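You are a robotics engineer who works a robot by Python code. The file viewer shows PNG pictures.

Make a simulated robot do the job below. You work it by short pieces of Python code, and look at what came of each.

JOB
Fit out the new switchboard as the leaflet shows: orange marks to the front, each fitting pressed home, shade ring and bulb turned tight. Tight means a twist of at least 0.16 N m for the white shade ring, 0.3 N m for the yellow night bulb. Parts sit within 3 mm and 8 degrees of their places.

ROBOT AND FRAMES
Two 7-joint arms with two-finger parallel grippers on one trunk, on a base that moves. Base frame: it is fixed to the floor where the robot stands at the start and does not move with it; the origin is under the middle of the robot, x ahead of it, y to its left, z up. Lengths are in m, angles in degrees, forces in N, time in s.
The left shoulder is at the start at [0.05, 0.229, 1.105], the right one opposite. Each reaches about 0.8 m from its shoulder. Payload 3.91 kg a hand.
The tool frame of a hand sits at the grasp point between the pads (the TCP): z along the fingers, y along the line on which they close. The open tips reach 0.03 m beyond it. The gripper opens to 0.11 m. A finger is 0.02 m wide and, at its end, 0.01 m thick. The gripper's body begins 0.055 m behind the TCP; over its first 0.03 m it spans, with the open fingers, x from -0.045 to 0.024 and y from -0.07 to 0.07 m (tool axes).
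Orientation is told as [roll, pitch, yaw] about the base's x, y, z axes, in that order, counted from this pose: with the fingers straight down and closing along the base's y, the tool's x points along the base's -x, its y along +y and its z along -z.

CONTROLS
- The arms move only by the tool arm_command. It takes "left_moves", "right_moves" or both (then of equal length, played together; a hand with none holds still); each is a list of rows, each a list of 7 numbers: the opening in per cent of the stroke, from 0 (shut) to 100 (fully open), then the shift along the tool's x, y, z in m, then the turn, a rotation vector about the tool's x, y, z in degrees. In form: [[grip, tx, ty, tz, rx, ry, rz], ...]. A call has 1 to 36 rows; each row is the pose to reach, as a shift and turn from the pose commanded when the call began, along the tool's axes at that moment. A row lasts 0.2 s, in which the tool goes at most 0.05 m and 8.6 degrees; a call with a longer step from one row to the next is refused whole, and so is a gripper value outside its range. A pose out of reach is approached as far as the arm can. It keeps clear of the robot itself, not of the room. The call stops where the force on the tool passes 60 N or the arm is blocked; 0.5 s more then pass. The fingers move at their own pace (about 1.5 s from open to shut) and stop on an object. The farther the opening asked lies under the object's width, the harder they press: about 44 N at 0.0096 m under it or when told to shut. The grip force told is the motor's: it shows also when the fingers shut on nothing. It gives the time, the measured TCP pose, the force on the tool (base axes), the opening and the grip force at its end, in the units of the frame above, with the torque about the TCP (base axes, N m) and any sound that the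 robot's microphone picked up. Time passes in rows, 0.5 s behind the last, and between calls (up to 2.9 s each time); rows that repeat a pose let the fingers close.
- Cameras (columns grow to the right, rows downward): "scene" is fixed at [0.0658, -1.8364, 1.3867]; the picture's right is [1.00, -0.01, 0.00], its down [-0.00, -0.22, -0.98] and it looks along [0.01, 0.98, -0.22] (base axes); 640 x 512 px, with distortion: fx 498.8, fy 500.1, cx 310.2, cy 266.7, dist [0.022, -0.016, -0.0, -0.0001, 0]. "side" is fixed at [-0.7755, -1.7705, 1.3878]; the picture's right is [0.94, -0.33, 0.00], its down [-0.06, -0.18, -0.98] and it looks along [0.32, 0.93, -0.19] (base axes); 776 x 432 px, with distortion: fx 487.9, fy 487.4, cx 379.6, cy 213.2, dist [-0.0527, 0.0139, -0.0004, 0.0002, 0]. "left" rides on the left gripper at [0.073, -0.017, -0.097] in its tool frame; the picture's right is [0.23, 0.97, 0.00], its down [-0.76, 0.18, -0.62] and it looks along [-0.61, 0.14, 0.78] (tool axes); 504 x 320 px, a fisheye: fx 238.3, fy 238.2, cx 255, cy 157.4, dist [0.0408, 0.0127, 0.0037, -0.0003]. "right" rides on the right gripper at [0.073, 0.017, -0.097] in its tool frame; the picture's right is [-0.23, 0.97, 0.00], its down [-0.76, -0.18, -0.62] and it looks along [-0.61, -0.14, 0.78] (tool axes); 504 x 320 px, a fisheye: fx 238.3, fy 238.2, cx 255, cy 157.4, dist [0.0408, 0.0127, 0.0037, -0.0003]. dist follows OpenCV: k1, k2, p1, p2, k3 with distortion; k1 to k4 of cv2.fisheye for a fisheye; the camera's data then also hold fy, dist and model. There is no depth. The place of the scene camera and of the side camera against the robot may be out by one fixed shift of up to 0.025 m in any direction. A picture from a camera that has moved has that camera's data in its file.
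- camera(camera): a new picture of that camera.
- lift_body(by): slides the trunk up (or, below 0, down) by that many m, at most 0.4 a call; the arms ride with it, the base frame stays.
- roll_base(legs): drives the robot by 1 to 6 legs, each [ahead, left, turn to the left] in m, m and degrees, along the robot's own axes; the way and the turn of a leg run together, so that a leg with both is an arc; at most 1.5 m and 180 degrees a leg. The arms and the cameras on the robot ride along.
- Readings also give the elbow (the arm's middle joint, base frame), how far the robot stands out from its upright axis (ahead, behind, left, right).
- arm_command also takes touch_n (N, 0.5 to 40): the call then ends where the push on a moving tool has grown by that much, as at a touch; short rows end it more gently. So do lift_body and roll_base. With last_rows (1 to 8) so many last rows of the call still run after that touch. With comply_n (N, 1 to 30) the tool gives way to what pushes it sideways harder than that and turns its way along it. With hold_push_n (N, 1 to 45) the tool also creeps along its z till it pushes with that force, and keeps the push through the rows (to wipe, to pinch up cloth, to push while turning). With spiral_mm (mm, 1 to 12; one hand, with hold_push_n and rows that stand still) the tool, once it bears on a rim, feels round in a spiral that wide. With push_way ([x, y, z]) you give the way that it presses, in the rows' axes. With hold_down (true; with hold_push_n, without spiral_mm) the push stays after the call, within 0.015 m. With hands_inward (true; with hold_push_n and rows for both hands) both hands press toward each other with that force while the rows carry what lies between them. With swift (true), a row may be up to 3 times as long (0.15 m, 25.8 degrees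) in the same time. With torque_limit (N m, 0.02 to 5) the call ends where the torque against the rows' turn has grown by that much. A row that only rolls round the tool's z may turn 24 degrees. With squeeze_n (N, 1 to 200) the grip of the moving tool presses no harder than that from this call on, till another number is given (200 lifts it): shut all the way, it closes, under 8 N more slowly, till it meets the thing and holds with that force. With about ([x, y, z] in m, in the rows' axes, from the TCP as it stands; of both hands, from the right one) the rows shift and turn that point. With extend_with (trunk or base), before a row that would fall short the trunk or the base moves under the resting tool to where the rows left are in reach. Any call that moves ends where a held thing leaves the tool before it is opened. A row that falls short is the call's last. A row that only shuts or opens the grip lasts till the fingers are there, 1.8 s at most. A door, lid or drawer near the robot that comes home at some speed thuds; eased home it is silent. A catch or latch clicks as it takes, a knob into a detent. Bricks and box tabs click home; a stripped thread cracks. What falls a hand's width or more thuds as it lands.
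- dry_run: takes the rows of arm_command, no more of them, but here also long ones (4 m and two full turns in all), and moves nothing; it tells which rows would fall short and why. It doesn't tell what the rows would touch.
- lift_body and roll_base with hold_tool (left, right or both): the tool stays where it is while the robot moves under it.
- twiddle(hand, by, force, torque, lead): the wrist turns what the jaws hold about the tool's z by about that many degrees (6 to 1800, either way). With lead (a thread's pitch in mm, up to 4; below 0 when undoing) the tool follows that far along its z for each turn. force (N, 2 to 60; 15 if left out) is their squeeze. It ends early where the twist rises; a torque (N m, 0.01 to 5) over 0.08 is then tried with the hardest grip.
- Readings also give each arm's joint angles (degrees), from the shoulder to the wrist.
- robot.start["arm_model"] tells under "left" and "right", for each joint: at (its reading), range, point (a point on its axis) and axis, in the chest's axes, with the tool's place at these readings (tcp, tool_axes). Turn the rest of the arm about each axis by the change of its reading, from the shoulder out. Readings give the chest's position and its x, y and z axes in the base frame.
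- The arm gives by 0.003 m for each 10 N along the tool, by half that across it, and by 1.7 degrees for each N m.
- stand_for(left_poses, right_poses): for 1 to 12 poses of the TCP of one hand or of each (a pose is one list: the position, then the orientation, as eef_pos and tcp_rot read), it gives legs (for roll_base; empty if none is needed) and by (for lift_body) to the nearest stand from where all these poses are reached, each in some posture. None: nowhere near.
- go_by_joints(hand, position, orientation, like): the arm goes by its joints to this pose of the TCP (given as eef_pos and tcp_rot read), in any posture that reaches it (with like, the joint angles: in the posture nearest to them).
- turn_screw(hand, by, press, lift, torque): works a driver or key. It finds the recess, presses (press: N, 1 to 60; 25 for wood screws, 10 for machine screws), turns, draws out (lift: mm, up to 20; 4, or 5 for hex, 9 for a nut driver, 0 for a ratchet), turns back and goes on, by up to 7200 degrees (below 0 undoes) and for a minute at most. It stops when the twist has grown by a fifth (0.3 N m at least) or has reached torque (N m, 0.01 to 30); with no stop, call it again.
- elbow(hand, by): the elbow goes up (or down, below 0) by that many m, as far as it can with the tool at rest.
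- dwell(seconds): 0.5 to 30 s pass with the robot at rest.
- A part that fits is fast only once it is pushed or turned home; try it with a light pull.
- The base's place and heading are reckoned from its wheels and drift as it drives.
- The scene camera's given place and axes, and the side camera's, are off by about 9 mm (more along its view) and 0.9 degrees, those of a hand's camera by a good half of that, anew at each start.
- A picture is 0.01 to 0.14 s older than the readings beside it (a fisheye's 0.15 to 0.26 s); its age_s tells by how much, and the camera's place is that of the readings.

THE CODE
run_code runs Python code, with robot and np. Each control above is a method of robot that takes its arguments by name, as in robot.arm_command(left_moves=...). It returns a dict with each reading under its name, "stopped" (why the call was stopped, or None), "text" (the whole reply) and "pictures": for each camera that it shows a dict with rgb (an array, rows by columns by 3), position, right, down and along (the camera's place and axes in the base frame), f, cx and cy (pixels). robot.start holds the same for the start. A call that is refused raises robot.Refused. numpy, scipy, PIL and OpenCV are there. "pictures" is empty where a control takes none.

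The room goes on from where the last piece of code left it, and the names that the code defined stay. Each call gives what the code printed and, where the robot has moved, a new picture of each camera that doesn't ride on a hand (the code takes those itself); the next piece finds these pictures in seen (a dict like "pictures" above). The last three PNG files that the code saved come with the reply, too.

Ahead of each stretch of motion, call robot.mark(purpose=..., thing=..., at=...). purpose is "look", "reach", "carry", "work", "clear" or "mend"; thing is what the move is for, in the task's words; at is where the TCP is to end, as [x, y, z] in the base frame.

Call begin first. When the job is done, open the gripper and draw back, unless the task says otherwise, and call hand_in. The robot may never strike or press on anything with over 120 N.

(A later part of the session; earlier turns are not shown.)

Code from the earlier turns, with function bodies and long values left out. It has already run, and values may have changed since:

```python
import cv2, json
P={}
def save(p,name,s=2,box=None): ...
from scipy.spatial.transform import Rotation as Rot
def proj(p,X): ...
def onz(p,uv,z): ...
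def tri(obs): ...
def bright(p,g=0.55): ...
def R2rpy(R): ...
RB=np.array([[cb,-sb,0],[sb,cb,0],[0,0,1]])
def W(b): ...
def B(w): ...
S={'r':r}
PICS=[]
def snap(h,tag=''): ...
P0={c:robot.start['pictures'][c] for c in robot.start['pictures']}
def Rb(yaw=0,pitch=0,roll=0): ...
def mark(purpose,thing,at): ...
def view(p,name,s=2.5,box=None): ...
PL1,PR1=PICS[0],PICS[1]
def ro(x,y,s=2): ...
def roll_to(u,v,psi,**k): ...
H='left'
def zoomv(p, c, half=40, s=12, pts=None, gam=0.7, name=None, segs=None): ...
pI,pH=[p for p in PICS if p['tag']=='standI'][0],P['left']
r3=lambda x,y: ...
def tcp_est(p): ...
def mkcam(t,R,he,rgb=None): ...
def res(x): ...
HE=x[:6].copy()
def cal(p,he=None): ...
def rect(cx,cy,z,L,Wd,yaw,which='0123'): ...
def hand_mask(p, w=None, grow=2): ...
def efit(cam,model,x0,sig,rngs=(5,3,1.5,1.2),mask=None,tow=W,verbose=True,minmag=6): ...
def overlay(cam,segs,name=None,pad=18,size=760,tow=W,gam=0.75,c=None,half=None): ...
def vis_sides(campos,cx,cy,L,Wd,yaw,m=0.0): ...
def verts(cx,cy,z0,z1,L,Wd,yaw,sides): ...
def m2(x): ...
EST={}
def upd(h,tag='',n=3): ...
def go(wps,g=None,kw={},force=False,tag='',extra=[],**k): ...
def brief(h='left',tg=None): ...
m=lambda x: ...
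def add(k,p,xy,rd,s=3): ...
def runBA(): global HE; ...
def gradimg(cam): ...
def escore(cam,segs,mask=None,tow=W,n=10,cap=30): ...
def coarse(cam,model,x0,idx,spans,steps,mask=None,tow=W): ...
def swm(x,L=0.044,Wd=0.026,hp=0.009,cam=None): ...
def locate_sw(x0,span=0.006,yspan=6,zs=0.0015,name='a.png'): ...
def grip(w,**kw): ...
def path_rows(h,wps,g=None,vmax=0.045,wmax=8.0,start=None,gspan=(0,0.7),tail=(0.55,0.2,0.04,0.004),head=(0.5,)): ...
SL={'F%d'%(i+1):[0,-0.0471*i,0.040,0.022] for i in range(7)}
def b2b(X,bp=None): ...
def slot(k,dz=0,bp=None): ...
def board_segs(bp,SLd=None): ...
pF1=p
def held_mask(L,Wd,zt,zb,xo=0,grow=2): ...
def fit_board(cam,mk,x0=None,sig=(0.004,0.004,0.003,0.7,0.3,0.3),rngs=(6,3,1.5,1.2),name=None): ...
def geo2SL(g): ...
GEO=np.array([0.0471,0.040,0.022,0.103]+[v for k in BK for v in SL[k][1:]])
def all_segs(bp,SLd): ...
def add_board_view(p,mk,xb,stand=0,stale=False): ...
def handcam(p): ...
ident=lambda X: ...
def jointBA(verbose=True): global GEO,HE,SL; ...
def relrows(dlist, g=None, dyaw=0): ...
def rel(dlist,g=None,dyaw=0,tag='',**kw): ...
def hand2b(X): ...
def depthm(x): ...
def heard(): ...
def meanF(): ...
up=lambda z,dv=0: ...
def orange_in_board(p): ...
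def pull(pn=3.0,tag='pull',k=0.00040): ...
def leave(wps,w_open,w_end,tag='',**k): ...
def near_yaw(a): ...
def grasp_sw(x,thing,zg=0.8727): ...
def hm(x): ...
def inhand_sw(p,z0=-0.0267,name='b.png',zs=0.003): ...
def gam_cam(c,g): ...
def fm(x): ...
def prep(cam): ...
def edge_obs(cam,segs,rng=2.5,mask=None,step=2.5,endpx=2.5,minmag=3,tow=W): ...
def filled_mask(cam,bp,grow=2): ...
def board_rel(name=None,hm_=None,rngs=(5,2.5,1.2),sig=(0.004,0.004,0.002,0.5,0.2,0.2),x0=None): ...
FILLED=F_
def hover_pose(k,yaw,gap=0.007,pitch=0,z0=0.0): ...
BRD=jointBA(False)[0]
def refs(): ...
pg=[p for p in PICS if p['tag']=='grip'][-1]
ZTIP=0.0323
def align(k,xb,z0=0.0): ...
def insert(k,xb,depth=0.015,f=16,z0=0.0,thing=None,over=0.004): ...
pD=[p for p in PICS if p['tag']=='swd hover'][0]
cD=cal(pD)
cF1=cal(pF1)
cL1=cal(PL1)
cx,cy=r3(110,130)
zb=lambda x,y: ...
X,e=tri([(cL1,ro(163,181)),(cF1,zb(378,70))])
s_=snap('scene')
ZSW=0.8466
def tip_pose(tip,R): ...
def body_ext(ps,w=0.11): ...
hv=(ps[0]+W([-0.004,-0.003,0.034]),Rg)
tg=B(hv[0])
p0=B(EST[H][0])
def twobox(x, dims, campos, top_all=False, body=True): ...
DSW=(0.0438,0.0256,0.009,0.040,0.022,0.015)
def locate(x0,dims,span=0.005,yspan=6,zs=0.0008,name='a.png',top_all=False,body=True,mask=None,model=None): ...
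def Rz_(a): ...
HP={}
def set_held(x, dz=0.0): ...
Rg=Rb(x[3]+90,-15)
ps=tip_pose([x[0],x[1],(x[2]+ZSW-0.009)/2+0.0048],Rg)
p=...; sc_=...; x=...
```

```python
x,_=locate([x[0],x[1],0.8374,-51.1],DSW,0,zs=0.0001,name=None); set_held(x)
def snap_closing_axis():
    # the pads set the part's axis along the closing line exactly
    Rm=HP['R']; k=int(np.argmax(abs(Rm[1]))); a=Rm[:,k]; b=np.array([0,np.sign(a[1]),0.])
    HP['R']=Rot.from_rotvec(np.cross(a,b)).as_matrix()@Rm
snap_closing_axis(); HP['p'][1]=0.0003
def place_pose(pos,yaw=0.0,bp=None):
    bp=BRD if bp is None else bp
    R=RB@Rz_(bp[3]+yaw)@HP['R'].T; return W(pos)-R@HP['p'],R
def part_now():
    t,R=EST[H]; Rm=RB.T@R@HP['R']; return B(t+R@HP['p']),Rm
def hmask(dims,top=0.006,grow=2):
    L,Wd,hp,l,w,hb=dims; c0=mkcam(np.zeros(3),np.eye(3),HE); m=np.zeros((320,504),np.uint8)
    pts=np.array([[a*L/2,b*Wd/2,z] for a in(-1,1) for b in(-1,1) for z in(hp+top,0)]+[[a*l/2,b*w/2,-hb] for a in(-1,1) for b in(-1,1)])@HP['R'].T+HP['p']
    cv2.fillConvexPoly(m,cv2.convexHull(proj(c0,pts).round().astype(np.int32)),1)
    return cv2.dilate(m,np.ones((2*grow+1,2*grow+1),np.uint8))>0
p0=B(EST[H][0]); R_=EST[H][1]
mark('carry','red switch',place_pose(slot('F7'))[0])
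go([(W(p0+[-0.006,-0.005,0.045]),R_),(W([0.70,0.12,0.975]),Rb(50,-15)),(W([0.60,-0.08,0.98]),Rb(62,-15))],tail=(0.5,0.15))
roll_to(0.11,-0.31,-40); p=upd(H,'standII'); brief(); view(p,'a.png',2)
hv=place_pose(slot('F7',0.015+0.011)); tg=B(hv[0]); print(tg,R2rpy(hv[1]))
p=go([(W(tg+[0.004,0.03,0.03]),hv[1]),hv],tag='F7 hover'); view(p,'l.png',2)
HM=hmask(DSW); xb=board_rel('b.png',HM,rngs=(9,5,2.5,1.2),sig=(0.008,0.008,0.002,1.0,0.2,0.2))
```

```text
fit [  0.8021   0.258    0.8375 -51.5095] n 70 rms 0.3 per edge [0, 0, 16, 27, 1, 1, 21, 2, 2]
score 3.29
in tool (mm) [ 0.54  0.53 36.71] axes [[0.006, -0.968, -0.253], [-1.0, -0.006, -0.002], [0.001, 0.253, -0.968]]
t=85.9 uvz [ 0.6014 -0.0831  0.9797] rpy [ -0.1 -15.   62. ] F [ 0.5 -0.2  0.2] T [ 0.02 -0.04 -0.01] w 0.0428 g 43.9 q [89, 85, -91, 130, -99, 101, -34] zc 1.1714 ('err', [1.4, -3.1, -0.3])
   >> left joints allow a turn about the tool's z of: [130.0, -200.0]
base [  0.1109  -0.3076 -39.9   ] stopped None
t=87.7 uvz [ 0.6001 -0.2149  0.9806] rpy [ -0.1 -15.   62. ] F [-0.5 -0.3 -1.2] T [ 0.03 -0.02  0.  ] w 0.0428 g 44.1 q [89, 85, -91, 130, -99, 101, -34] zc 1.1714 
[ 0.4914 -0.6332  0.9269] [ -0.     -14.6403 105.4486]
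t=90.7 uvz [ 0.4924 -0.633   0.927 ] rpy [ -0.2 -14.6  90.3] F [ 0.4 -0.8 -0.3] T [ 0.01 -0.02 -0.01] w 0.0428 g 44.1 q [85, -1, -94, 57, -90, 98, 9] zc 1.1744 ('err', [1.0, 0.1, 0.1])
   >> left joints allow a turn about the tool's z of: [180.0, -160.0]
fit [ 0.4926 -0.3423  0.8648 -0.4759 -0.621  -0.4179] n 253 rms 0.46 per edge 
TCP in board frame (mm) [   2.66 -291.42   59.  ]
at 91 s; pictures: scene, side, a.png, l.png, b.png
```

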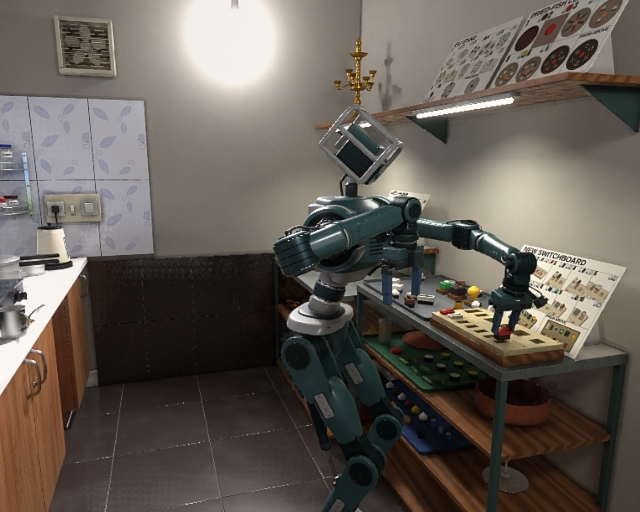

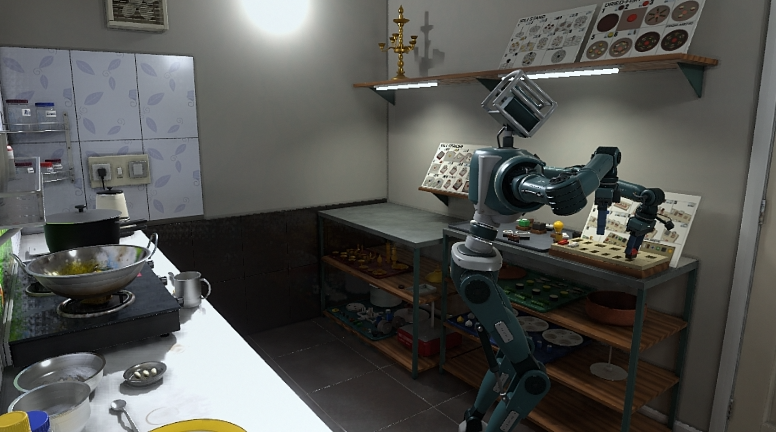

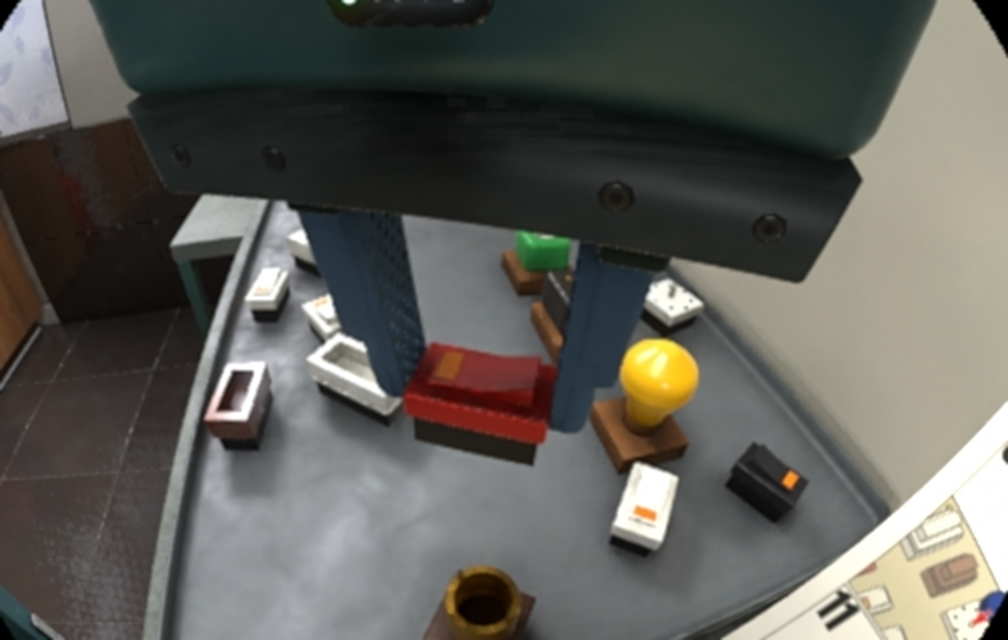

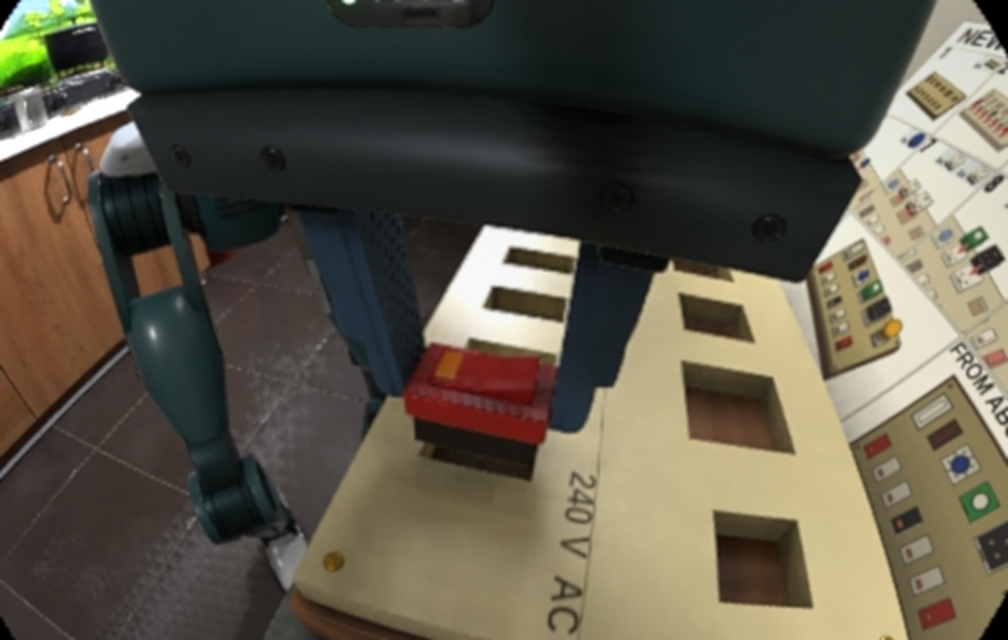

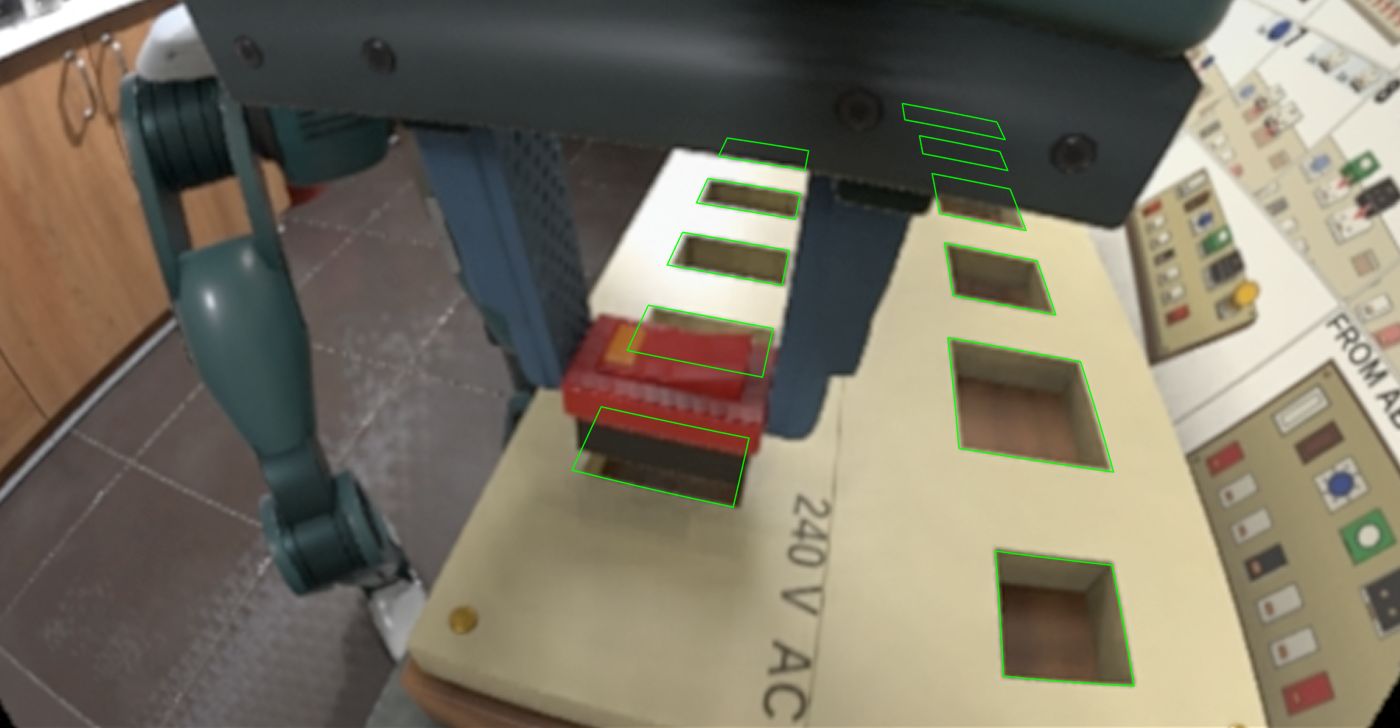

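```python
pF7=P['left']; mk=S['bmask']
def bm(x):
    d=dict(SL); d['B6']=[SL['B6'][0],x[6],x[7],x[8]]; return board_segs(x[:6],d)
x0=np.r_[0.491,-0.342,0.8652,0.15,0,0,SL['B6'][1:]]
x=coarse(S['cam'],bm,x0,[0,1,3],[0.006,0.006,0.8],[0.001,0.001,0.2],mk); print(x)
x=efit(S['cam'],bm,x,[0.004,0.004,0.002,0.5,0.2,0.2,0.002,0.002,0.002],rngs=(3,2,1.5,1.2),mask=mk)
overlay(S['cam'],bm(x),'b.png',size=1200,c=(200,110),half=(130,105))
GEO[-3:]=x[6:]; SL=geo2SL(GEO); xb=x[:6]
add_board_view(pF7,mk,xb,stand=1); BRS=jointBA(False)
```

```text
[ 0.494  -0.34    0.8652 -0.45    0.      0.     -0.3095  0.033   0.033 ]
fit [ 0.4917 -0.3406  0.8657  0.0451  0.0167 -0.0546 -0.3098  0.0347  0.035 ] n 260 rms 0.16 per edge 
last step 0.001 he [ 0.64 -3.64 -1.27 -0.11  0.25 -0.31] [0.42 0.32 0.68 0.07 0.11 0.1 ] ft [-0.27  0.54]
board [array([ 0.4903, -0.3425,  0.8653,  0.1408]), array([ 0.4917, -0.3406,  0.8653,  0.0438])] sd z 0.82
geo [  46.99   41.02   22.91  102.93    0.1    61.14   28.75  -47.96   46.78   25.06 -104.01   40.65   41.03 -168.03   40.7    36.79 -236.03   48.8    48.91
 -309.83   34.78   34.98]
at 91 s; pictures: b.png
```

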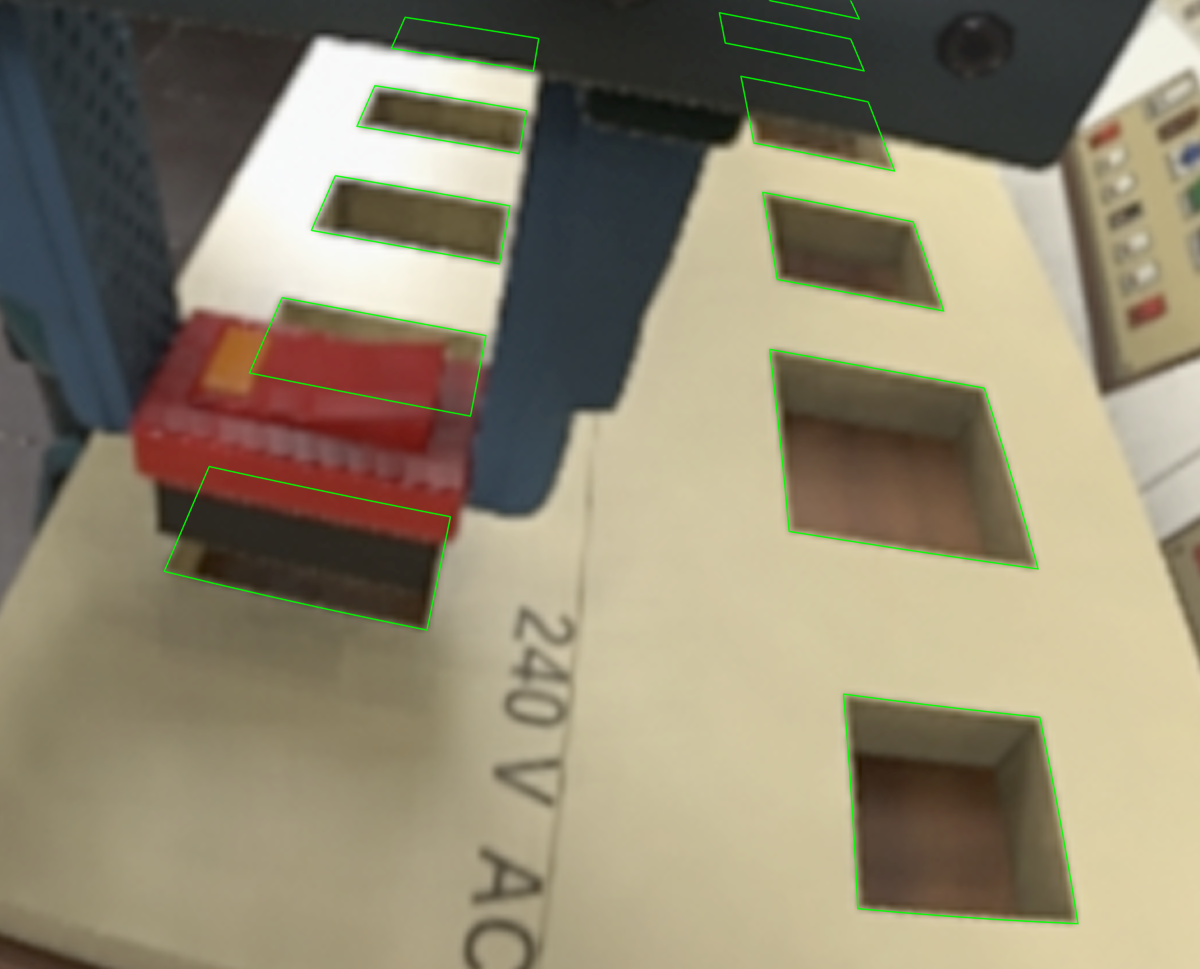

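```python
BRD=BRS[1]; S['cam']=cal(pF7); S['mask']=hand_mask(pF7)
def check_held(dims,name='a.png',zs=0.0003,**k):
    pp,Rm=part_now(); x0=[*pp,np.degrees(np.arctan2(Rm[1,0],Rm[0,0]))]
    x,sc_=locate(x0,dims,0,zs=zs,name=name,mask=hand_mask(P['left'],grow=1),**k); print('held shift (mm)',((x[:3]-pp)*1000).round(2),'yaw',round(x[3]-x0[3],2)); return x
def insert(target,xb,depth=0.015,f=16,hb=0.015,over=0.004,sym=180,adj=(0,0)):
    pp,Rm=part_now(); d=target-pp; d[:2]+=adj; yaw=np.degrees(np.arctan2(Rm[1,0],Rm[0,0])); dy=(xb[3]-yaw+sym/2)%sym-sym/2
    gap=-d[2]-hb; print('to go (mm)',(d*1000).round(2),'dyaw',round(dy,2),'gap',round(gap*1000,1),'tilt',np.degrees(Rm[:2,2]).round(2))
    zs=[-gap*0.35,-gap*0.75]+list(np.arange(-gap-0.0015,d[2]-f*0.00048-over,-0.004))
    p=rel([[d[0],d[1],z] for z in zs],dyaw=float(dy),touch_n=f,tag='in'); S['hd']=heard(); return p
def seat_err(k,z0=0.0):
    xb=board_rel(None,HM); pp,_=part_now(); e=(pp-slot(k,z0,xb))*1000; print('part - seat (mm)',e.round(2)); return xb,e
xb=board_rel(None,HM); x=check_held(DSW)
if np.linalg.norm(x[:3]-part_now()[0])<0.001:
    p=insert(slot('F7',0,xb),xb); xb,e=seat_err('F7')
    if 'snap' in S['hd']:
        mark('work','red switch',EST[H][0]); pull(); xb,e=seat_err('F7')
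```

```text
fit [ 0.4917 -0.3406  0.8657  0.043   0.0114 -0.0166] n 260 rms 0.15 per edge 
TCP in board frame (mm) [   0.42 -292.46   61.37]
fit [ 0.4923 -0.6256  0.8924 -0.5299] n 62 rms 0.29 per edge [0, 0, 24, 27, 2, 1, 4, 2, 2]
score 3.67
held shift (mm) [ 0.19 -1.27  1.11] yaw -0.74
at 91 s; pictures: a.png
```

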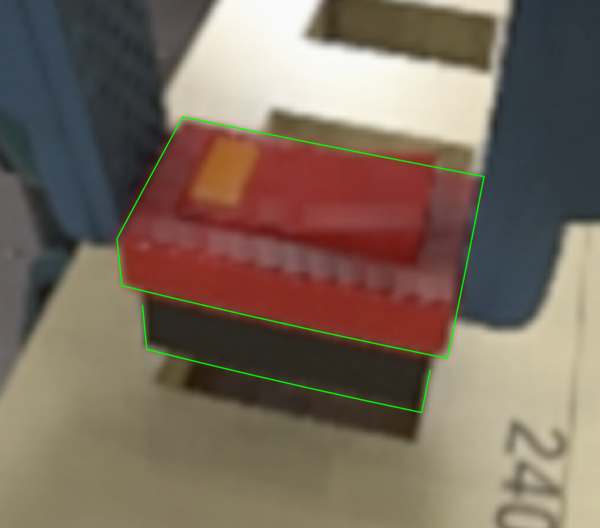

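```python
p=insert(slot('F7',0,xb),xb,adj=(0,0.0003)); xb,e=seat_err('F7')
if 'snap' in S['hd']:
    mark('work','red switch',EST[H][0]); pull(); xb,e=seat_err('F7')
view(P['left'],'l.png',2)
```

```text
to go (mm) [ -0.18   2.1  -25.71] dyaw -0.17 gap 10.7 tilt [-0.17  0.03]
t=92.4 uvz [ 0.4919 -0.6322  0.9171] rpy [ -0.1 -14.4  90.2] F [-0.2 -0.5  2.5] T [-0.08  0.01  0.01] w 0.0428 g 44.1 q [84, -1, -95, 57, -90, 97, 9] zc 1.1742 
   >> left joints allow a turn about the tool's z of: [180.0, -160.0]
   >> stopped in row 6 (left hand): the force on the tool changed by as much as was asked; the commanded pose now lies on the row's line, as far along as the tool got
fit [ 0.4918 -0.34    0.8652 -0.0049 -0.1584  0.0344] n 236 rms 0.16 per edge 
TCP in board frame (mm) [   0.11 -292.34   51.13]
part - seat (mm) [-0.1  -1.65 15.47]
at 92 s; pictures: scene, side, l.png
```

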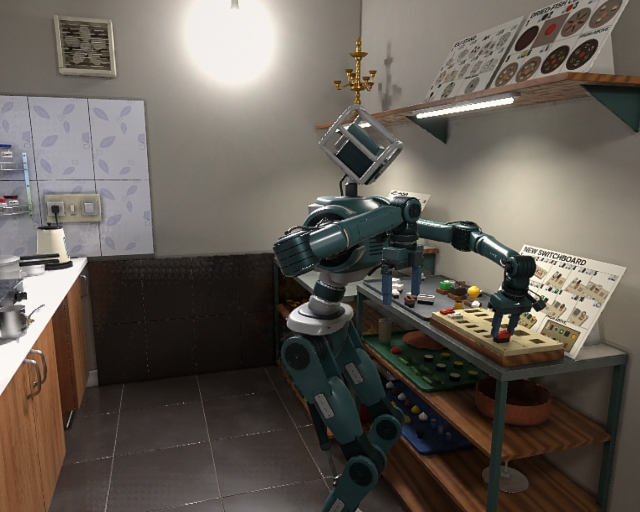

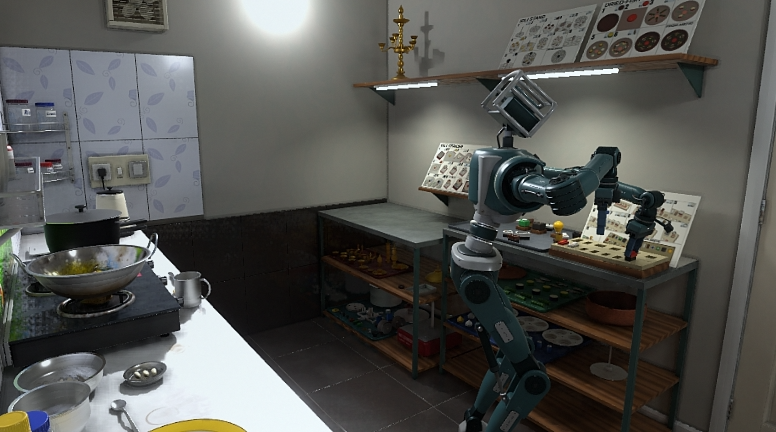

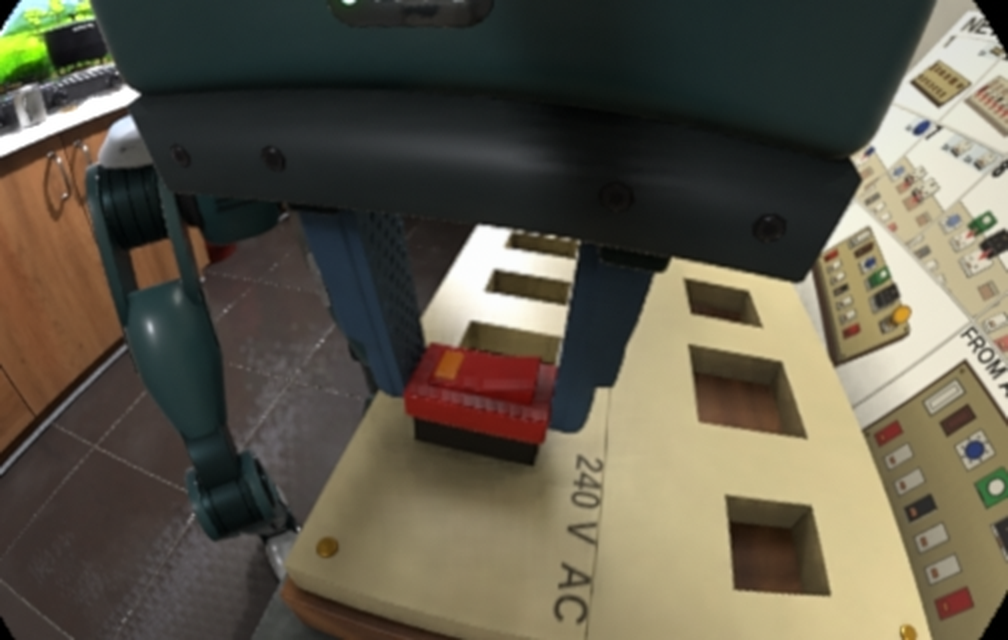

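```python
def nudge_insert(e,depth=0.015,f=16,over=0.004,gain=1.0):
    d=-e[:2]*1e-3*gain; zs=[0.0018,0.0012]+list(np.arange(-0.002,-e[2]*1e-3-f*0.00048-over,-0.004))
    p=rel([[d[0]*(0.6 if i==0 else 1),d[1]*(0.6 if i==0 else 1),z] for i,z in enumerate(zs)],touch_n=f,tag='in'); S['hd']=heard(); return p
mark('mend','red switch',place_pose(slot('F7'))[0])
p=nudge_insert(e,gain=1.1); xb,e=seat_err('F7')
if 'snap' in S['hd']:
    mark('work','red switch',EST[H][0]); pull(); xb,e=seat_err('F7')
view(P['left'],'l.png',2)
```

```text
t=94.9 uvz [ 0.4923 -0.6293  0.9019] rpy [ -0.2 -14.6  90.3] F [-0.2  0.1  2.8] T [ 0.06 -0.1   0.01] w 0.0428 g 43.9 q [83, -1, -96, 57, -91, 96, 9] zc 1.1743 
   >> left joints allow a turn about the tool's z of: [180.0, -160.0]
   >> heard: snap
   >> stopped in row 9 (left hand): the force on the tool changed by as much as was asked; the commanded pose now lies on the row's line, as far along as the tool got
fit [ 0.4914 -0.3401  0.8665  0.1189 -0.004   0.1619] n 244 rms 0.15 per edge 
TCP in board frame (mm) [   0.18 -289.28   35.41]
part - seat (mm) [ 0.07  1.39 -0.25]
t=95.7 uvz [ 0.492  -0.6291  0.9019] rpy [ -0.3 -14.6  90.3] F [ 0.9 -4.6 -4.4] T [-0.14 -0.11 -0.04] w 0.0428 g 43.5 q [83, -1, -96, 58, -91, 96, 9] zc 1.1743 
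   >> left joints allow a turn about the tool's z of: [180.0, -160.0]
mean [ 0.9173 -4.6053 -4.4   ]
fit [ 0.4916 -0.3399  0.8667  0.0351  0.0329  0.1383] n 244 rms 0.16 per edge 
TCP in board frame (mm) [   0.11 -289.25   35.44]
part - seat (mm) [ 0.04  1.38 -0.24]
at 96 s; pictures: scene, side, l.png
```

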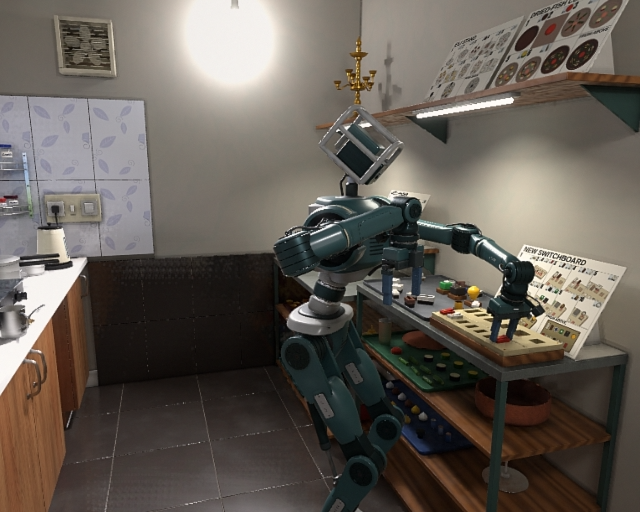

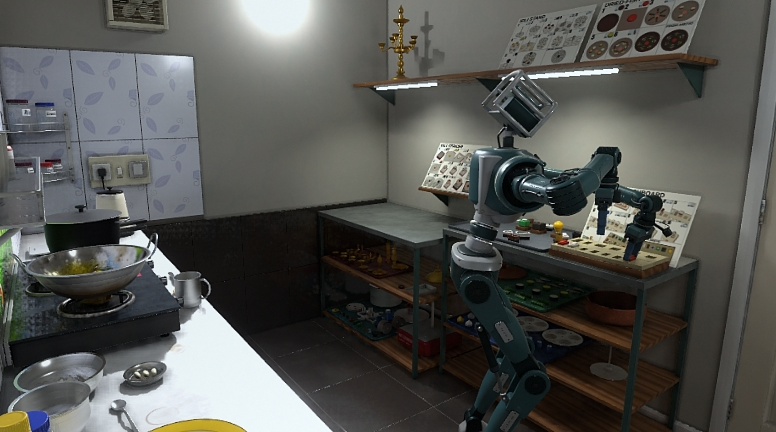

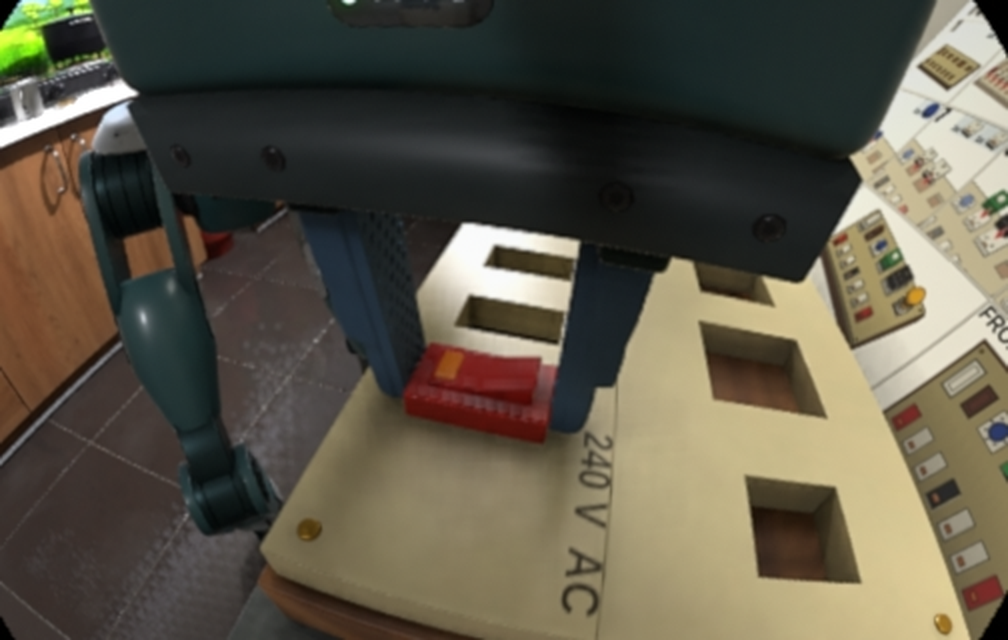

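```python
FILLED['F7']=(0.044,0.026,0.015)
def grasp(x,dims,thing,tipz,yaw_off=0,pitch=0,w_grip=0.0,zs=0.001,kw={},lk={},along=0.0,tolx=0.005,zprior=None):
    R=Rb(near_yaw(x[3]+yaw_off),pitch); hd_=RB.T@R@np.array([-1.,0,0]); hd_[2]=0
    ps=tip_pose(np.array([x[0],x[1],x[2]+tipz])+along*hd_/np.linalg.norm(hd_),R); mark('reach',thing,ps[0])
    p=go([ps],vmax=0.02,tag='low',tail=(0.5,0.12,0.02))
    z=x[2] if zprior is None else zprior
    x,sc_=locate([x[0],x[1],z,x[3]],dims,0.003,3,zs=zs,name=None,**lk); set_held(x); S['xlow']=x
    if sc_>2.6 and abs(HP['p'][1])<0.0045 and not S['r']['stopped']:
        p=grip(w_grip,**kw); x,sc_=locate([x[0],x[1],z,x[3]],dims,0.003,3,zs=zs,mask=hand_mask(p,grow=1),**lk); set_held(x); snap_closing_axis(); S['xg']=x; return True
    print('NOT AS EXPECTED'); view(p,'l.png',2); return False
p0=B(EST[H][0]); R_=EST[H][1]; q=np.array([0.5387,-0.0066,ZSW-0.009,-66]); tg=np.array([q[0],q[1],0.906])
mark('reach','white switch',W([q[0],q[1],0.873]))
p=leave([(W(p0+[0.001,0.0,0.035]),Rb(91,-13)),(W([0.53,-0.30,0.975]),Rb(103,-5)),(W(tg+[0,-0.015,0.03]),Rb(113)),(W(tg),Rb(114))],0.052,0.04,tag='swa hover')
x,sc_=locate(q,DSW,0.006,6,name='b.png')
if sc_>3.5 and grasp(x,DSW,'white switch',0.0032,zprior=ZSW-0.009,zs=0.0005): view(P['left'],'l.png',2)
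```

```text
t=100.8 uvz [ 0.5399 -0.0065  0.9076] rpy [  0.4  -0.1 113.9] F [-0.1  0.4 -0.1] T [-0.01  0.   -0.02] w 0.0396 g 0.1 q [86, 134, -105, 128, -99, 74, -30] zc 1.1748 ('err', [1.2, 0.1, 1.6])
   >> left joints allow a turn about the tool's z of: [140.0, -210.0]
fit [  0.536   -0.0076   0.8377 -62.833 ] n 73 rms 0.18 per edge [20, 11, 20, 12, 0, 0, 10]
score 4.9
t=102.0 uvz [ 0.5366 -0.0069  0.8735] rpy [ -0.2  -0.1 116.9] F [-0.2  0.1  0.1] T [-0.01 -0.02 -0.01] w 0.0396 g 0.2 q [87, 132, -114, 127, -105, 69, -25] zc 1.1765 ('err', [0.6, 0.7, 0.4])
   >> left joints allow a turn about the tool's z of: [150.0, -210.0]
fit [  0.5353  -0.0062   0.8369 -63.124 ] n 91 rms 0.22 per edge [23, 14, 23, 15, 0, 2, 12, 0, 2]
score 4.82
in tool (mm) [-1.1   0.92 36.66] axes [[1.0, 0.001, -0.003], [0.001, -1.0, -0.003], [-0.003, 0.003, -1.0]]
t=102.8 uvz [ 0.5366 -0.0069  0.8736] rpy [ -0.2  -0.1 116.9] F [0.1 0.6 1.5] T [ 0.    0.01 -0.01] w 0.0247 g 44.3 q [87, 132, -114, 127, -105, 69, -25] zc 1.1765 
   >> left joints allow a turn about the tool's z of: [150.0, -210.0]
fit [  0.5359  -0.0065   0.8375 -63.5736] n 54 rms 0.13 per edge [8, 11, 4, 15, 0, 2, 12, 0, 2]
score 4.6
in tool (mm) [-0.6   0.54 36.09] axes [[1.0, 0.009, -0.003], [0.009, -1.0, -0.003], [-0.003, 0.003, -1.0]]
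at 103 s; pictures: scene, side, b.png, a.png, l.png
```

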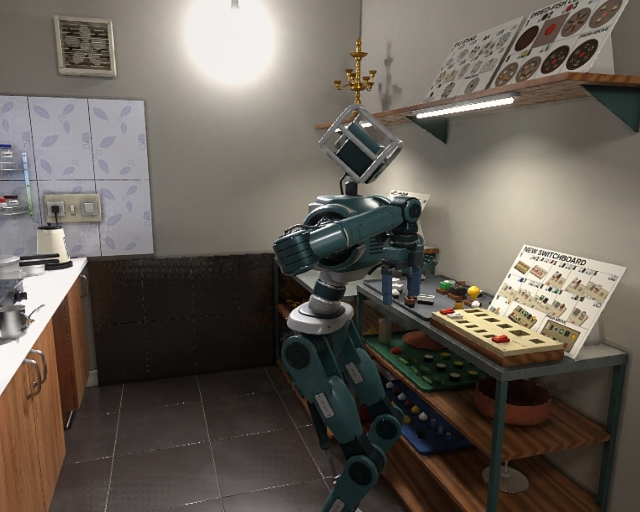

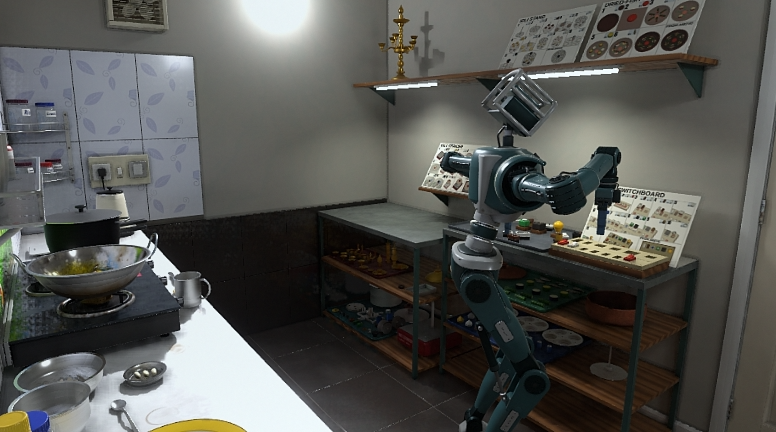

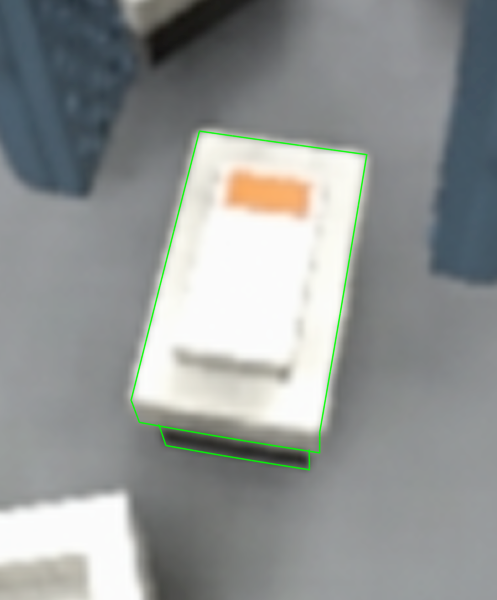

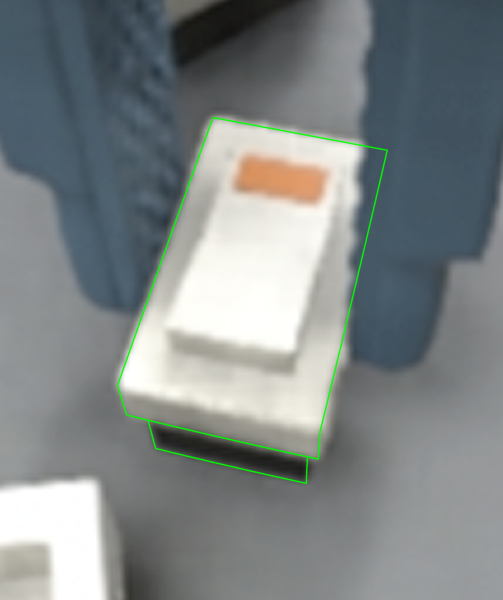

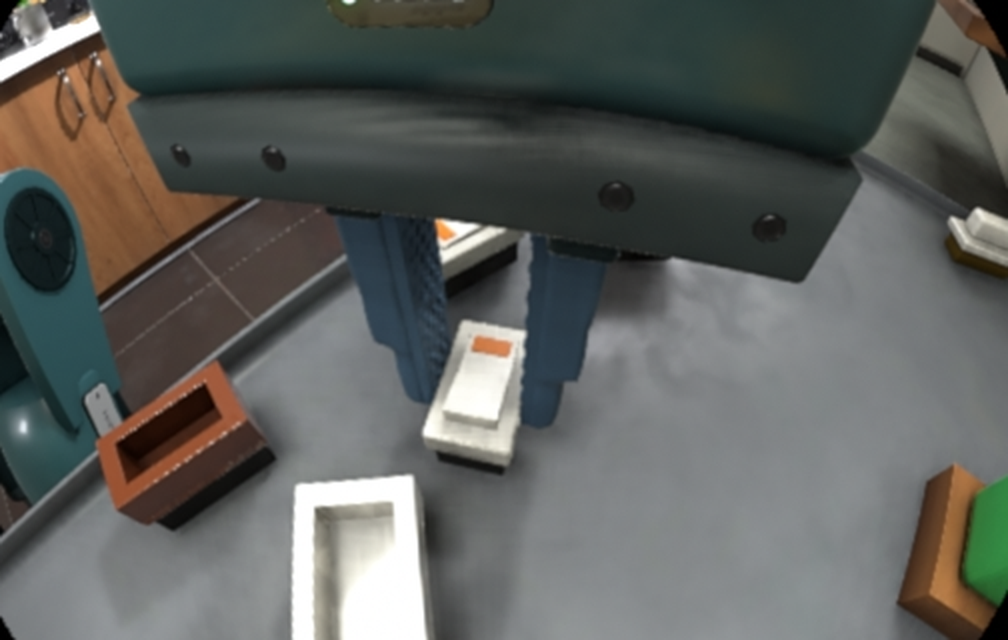

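```python
def with_pic(p,fn):
    keep=(S['cam'],S['mask'],EST[H],dict(HP)); S['cam'],S['mask'],EST[H]=cal(p),hand_mask(p,grow=1),tcp_est(p)
    try: return fn()
    finally: S['cam'],S['mask'],EST[H]=keep[:3]; HP.clear(); HP.update(keep[3])
for zs in (0.0005,0.003):
    with_pic(pg,lambda:set_held(locate([0.7173,0.146,ZSW-0.009,-53.8],DSW,0.003,3,zs=zs,name=None)[0]))
with_pic(P['left'],lambda:set_held(locate(S['xg'],DSW,0,zs=0.003,name=None)[0]))
HP['p'][1]=0.0003; HM=hmask(DSW)
def carry(k,mids,gap=0.005,hb=0.015,z0=0.0,yaw=0.0,lift=0.04,thing='',wrap=0,**kk):
    hv=place_pose(slot(k,z0+hb+gap),yaw); tg=B(hv[0]); p0=B(EST[H][0]); R_=EST[H][1]
    ya=R2rpy(R_)[2]; yb=R2rpy(hv[1])[2]; dy=(yb-ya+180)%360-180+wrap
    Rf=lambda f:Rz_(dy*f)@R_
    wps=[(W(p0+[0,0,lift]),Rf(0.02))]+[(W(m[:3]),Rf(m[3])) for m in mids]+[(W(tg+[0,0.003,0.028]),hv[1]),hv]
    mark('carry',thing,place_pose(slot(k,z0),yaw)[0])
    return go(wps,tag=k+' hover',**kk)
p=carry('F3',[(0.52,-0.22,0.96,0.55)],thing='white switch'); xb=board_rel('a.png',HM); pp,_=part_now(); print((slot('F3',0,xb)-pp)*1000)
```

```text
fit [  0.7171   0.146    0.8379 -53.8768] n 53 rms 0.16 per edge [7, 11, 5, 16, 0, 2, 12]
score 4.03
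in tool (mm) [ 0.99  0.64 34.48] axes [[1.0, 0.004, 0.002], [0.004, -1.0, -0.0], [0.002, 0.0, -1.0]]
fit [  0.7172   0.146    0.838  -53.8801] n 55 rms 0.16 per edge [7, 11, 5, 16, 0, 2, 12, 0, 2]
score 4.03
in tool (mm) [ 1.02  0.63 34.39] axes [[1.0, 0.004, 0.002], [0.004, -1.0, -0.0], [0.002, 0.0, -1.0]]
fit [  0.5359  -0.0064   0.8375 -63.5784] n 54 rms 0.13 per edge [8, 11, 4, 15, 0, 2, 12, 0, 2]
score 4.6
in tool (mm) [-0.61  0.55 36.11] axes [[1.0, 0.009, -0.003], [0.009, -1.0, -0.003], [-0.003, 0.003, -1.0]]
t=105.9 uvz [ 0.4925 -0.4354  0.9218] rpy [  -0.    -0.  -179.8] F [-0.2 -0.4 -0.3] T [-0.02 -0.   -0.01] w 0.0247 g 43.7 q [86, 44, -97, 120, -98, 83, 116] zc 1.1716 ('err', [0.0, -1.1, 0.3])
   >> left joints allow a turn about the tool's z of: [290.0, -50.0]
fit [ 0.4905 -0.3409  0.8648 -0.0453 -0.0037 -0.1181] n 254 rms 0.11 per edge 
TCP in board frame (mm) [  2.22 -94.53  56.99]
[ -1.4751   0.8423 -20.8963]
at 106 s; pictures: scene, side, a.png
```

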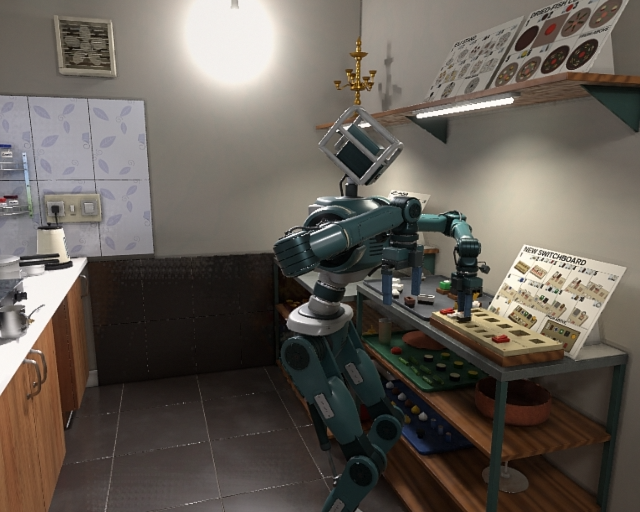

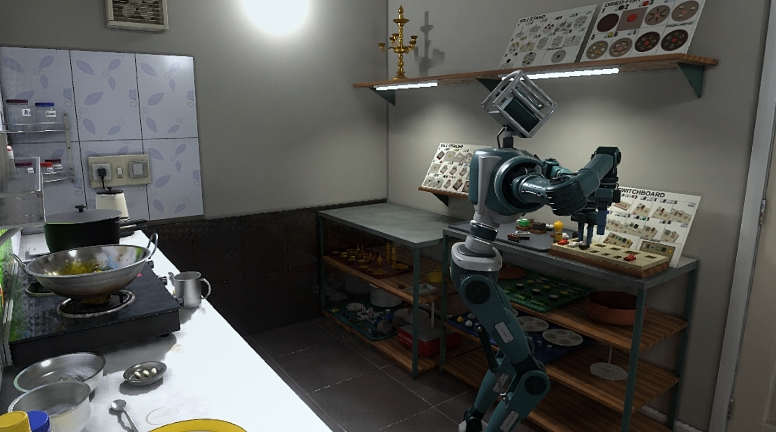

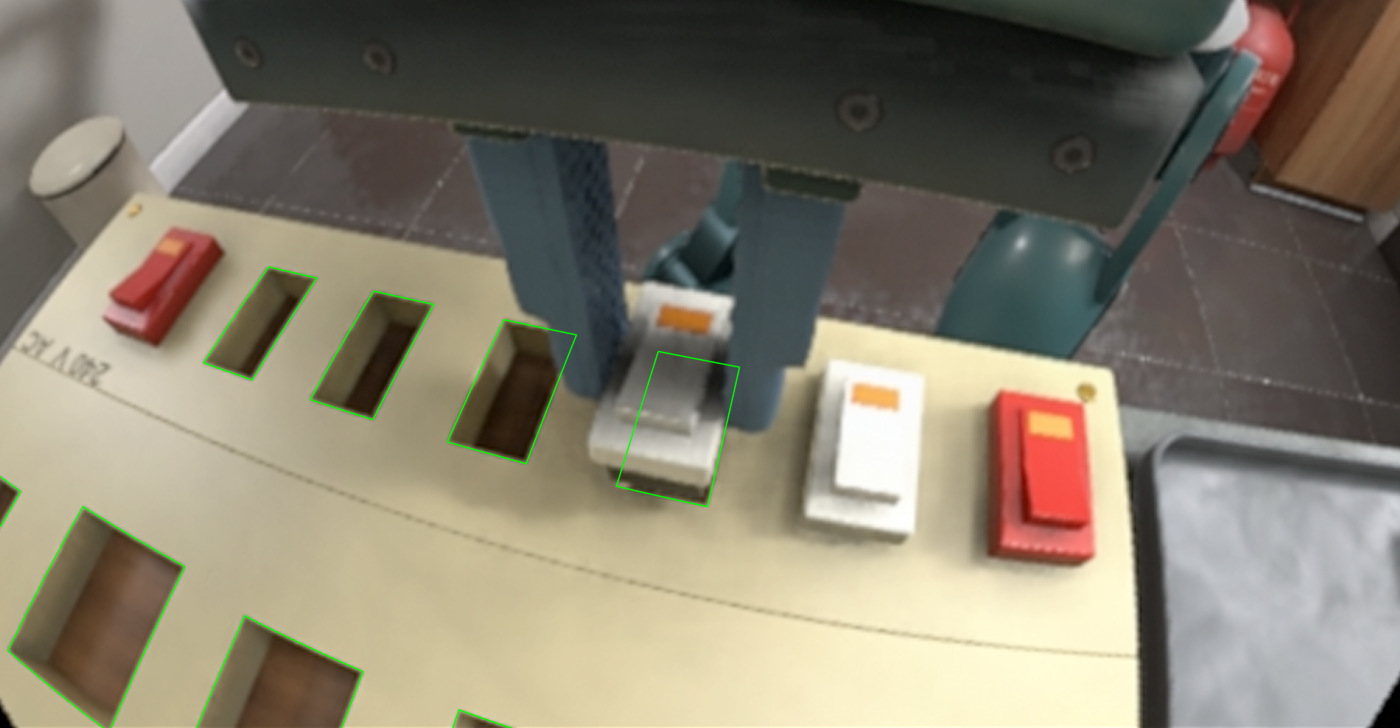

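```python
def bias(): HP['p'][0]+=0.0005; HP['p'][1]=0.00025
def seat(k,thing,xb,hb=0.015,z0=0.0,f=16,sym=180,**kw):
    insert(slot(k,z0,xb),xb,hb=hb,f=f,sym=sym,**kw); xb,e=seat_err(k,z0)
    if 'snap' in S['hd'] and 'pop' not in S['hd']:
        mark('work',thing,EST[H][0]); pull(); ok=meanF()[2]<-1.2 and 'pop' not in heard(); print('HOLDS' if ok else 'CHECK'); return ok,xb,e
    print('NO SNAP'); return False,xb,e
bias(); ok,xb,e=seat('F3','white switch',xb)
pS=[p for p in PICS if p['tag']=='standII'][0]; cS=cal(pS)
xk=with_pic(pS,lambda:locate([0.784,-0.217,ZSW-0.009,115],DSW,0.006,9,name='a.png')[0])
xc=with_pic(pS,lambda:locate([0.698,-0.209,ZSW-0.009,51],DSW,0.006,9,name='b.png')[0])
for z in (0.83,0.9,0.95): print('leaflet edge',z,B(onz(cS,[ro(712,640),ro(890,520),ro(1005,432)],z)))
print('bulb',B(tri([(cS,ro(660,373)),(cal(pH),r3(1327,720)),(cal(pI),r3(377,607))])[0]))
```

```text
to go (mm) [ -1.97   0.79 -20.9 ] dyaw -0.22 gap 5.9 tilt [-0.12 -0.01]
t=108.3 uvz [ 0.4894 -0.4351  0.902 ] rpy [  -0.    -0.2 -179.9] F [-2.7  1.9  1.2] T [-0.    0.03  0.01] w 0.0247 g 43.9 q [83, 44, -98, 119, -100, 81, 117] zc 1.1714 
   >> left joints allow a turn about the tool's z of: [290.0, -60.0]
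   >> heard: snap
   >> stopped in row 9 (left hand): the force on the tool changed by as much as was asked; the commanded pose now lies on the row's line, as far along as the tool got
fit [ 0.4895 -0.3413  0.8662 -0.0638  0.0637 -0.0706] n 235 rms 0.09 per edge 
TCP in board frame (mm) [  0.04 -93.79  35.94]
part - seat (mm) [-0.23 -0.07 -0.16]
t=109.1 uvz [ 0.4894 -0.435   0.902 ] rpy [   0.1   -0.3 -179.9] F [-3.2 -1.5 -0.9] T [-0.02  0.07  0.04] w 0.0247 g 43.8 q [83, 44, -98, 120, -100, 81, 117] zc 1.1715 
   >> left joints allow a turn about the tool's z of: [290.0, -60.0]
mean [-3.2112 -1.506  -0.9   ]
CHECK
fit [  0.7825  -0.218    0.8382 113.6821] n 31 rms 0.28 per edge [4, 11, 4, 1, 0, 0, 11]
score 4.74
fit [ 0.6975 -0.208   0.8374 48.5327] n 45 rms 0.14 per edge [7, 12, 8, 11, 0, 0, 0, 7]
score 5.21
leaflet edge 0.83 [[ 0.7009 -0.2862  0.83  ]
 [ 0.8617 -0.2768  0.83  ]
 [ 1.0862 -0.2752  0.83  ]]
leaflet edge 0.9 [[ 0.6613 -0.2934  0.9   ]
 [ 0.7725 -0.2869  0.9   ]
 [ 0.9276 -0.2859  0.9   ]]
leaflet edge 0.95 [[ 0.6331 -0.2986  0.95  ]
 [ 0.7087 -0.2942  0.95  ]
 [ 0.8143 -0.2935  0.95  ]]
bulb [ 0.7262 -0.1528  0.8802]
at 109 s; pictures: scene, side, a.png, b.png
```

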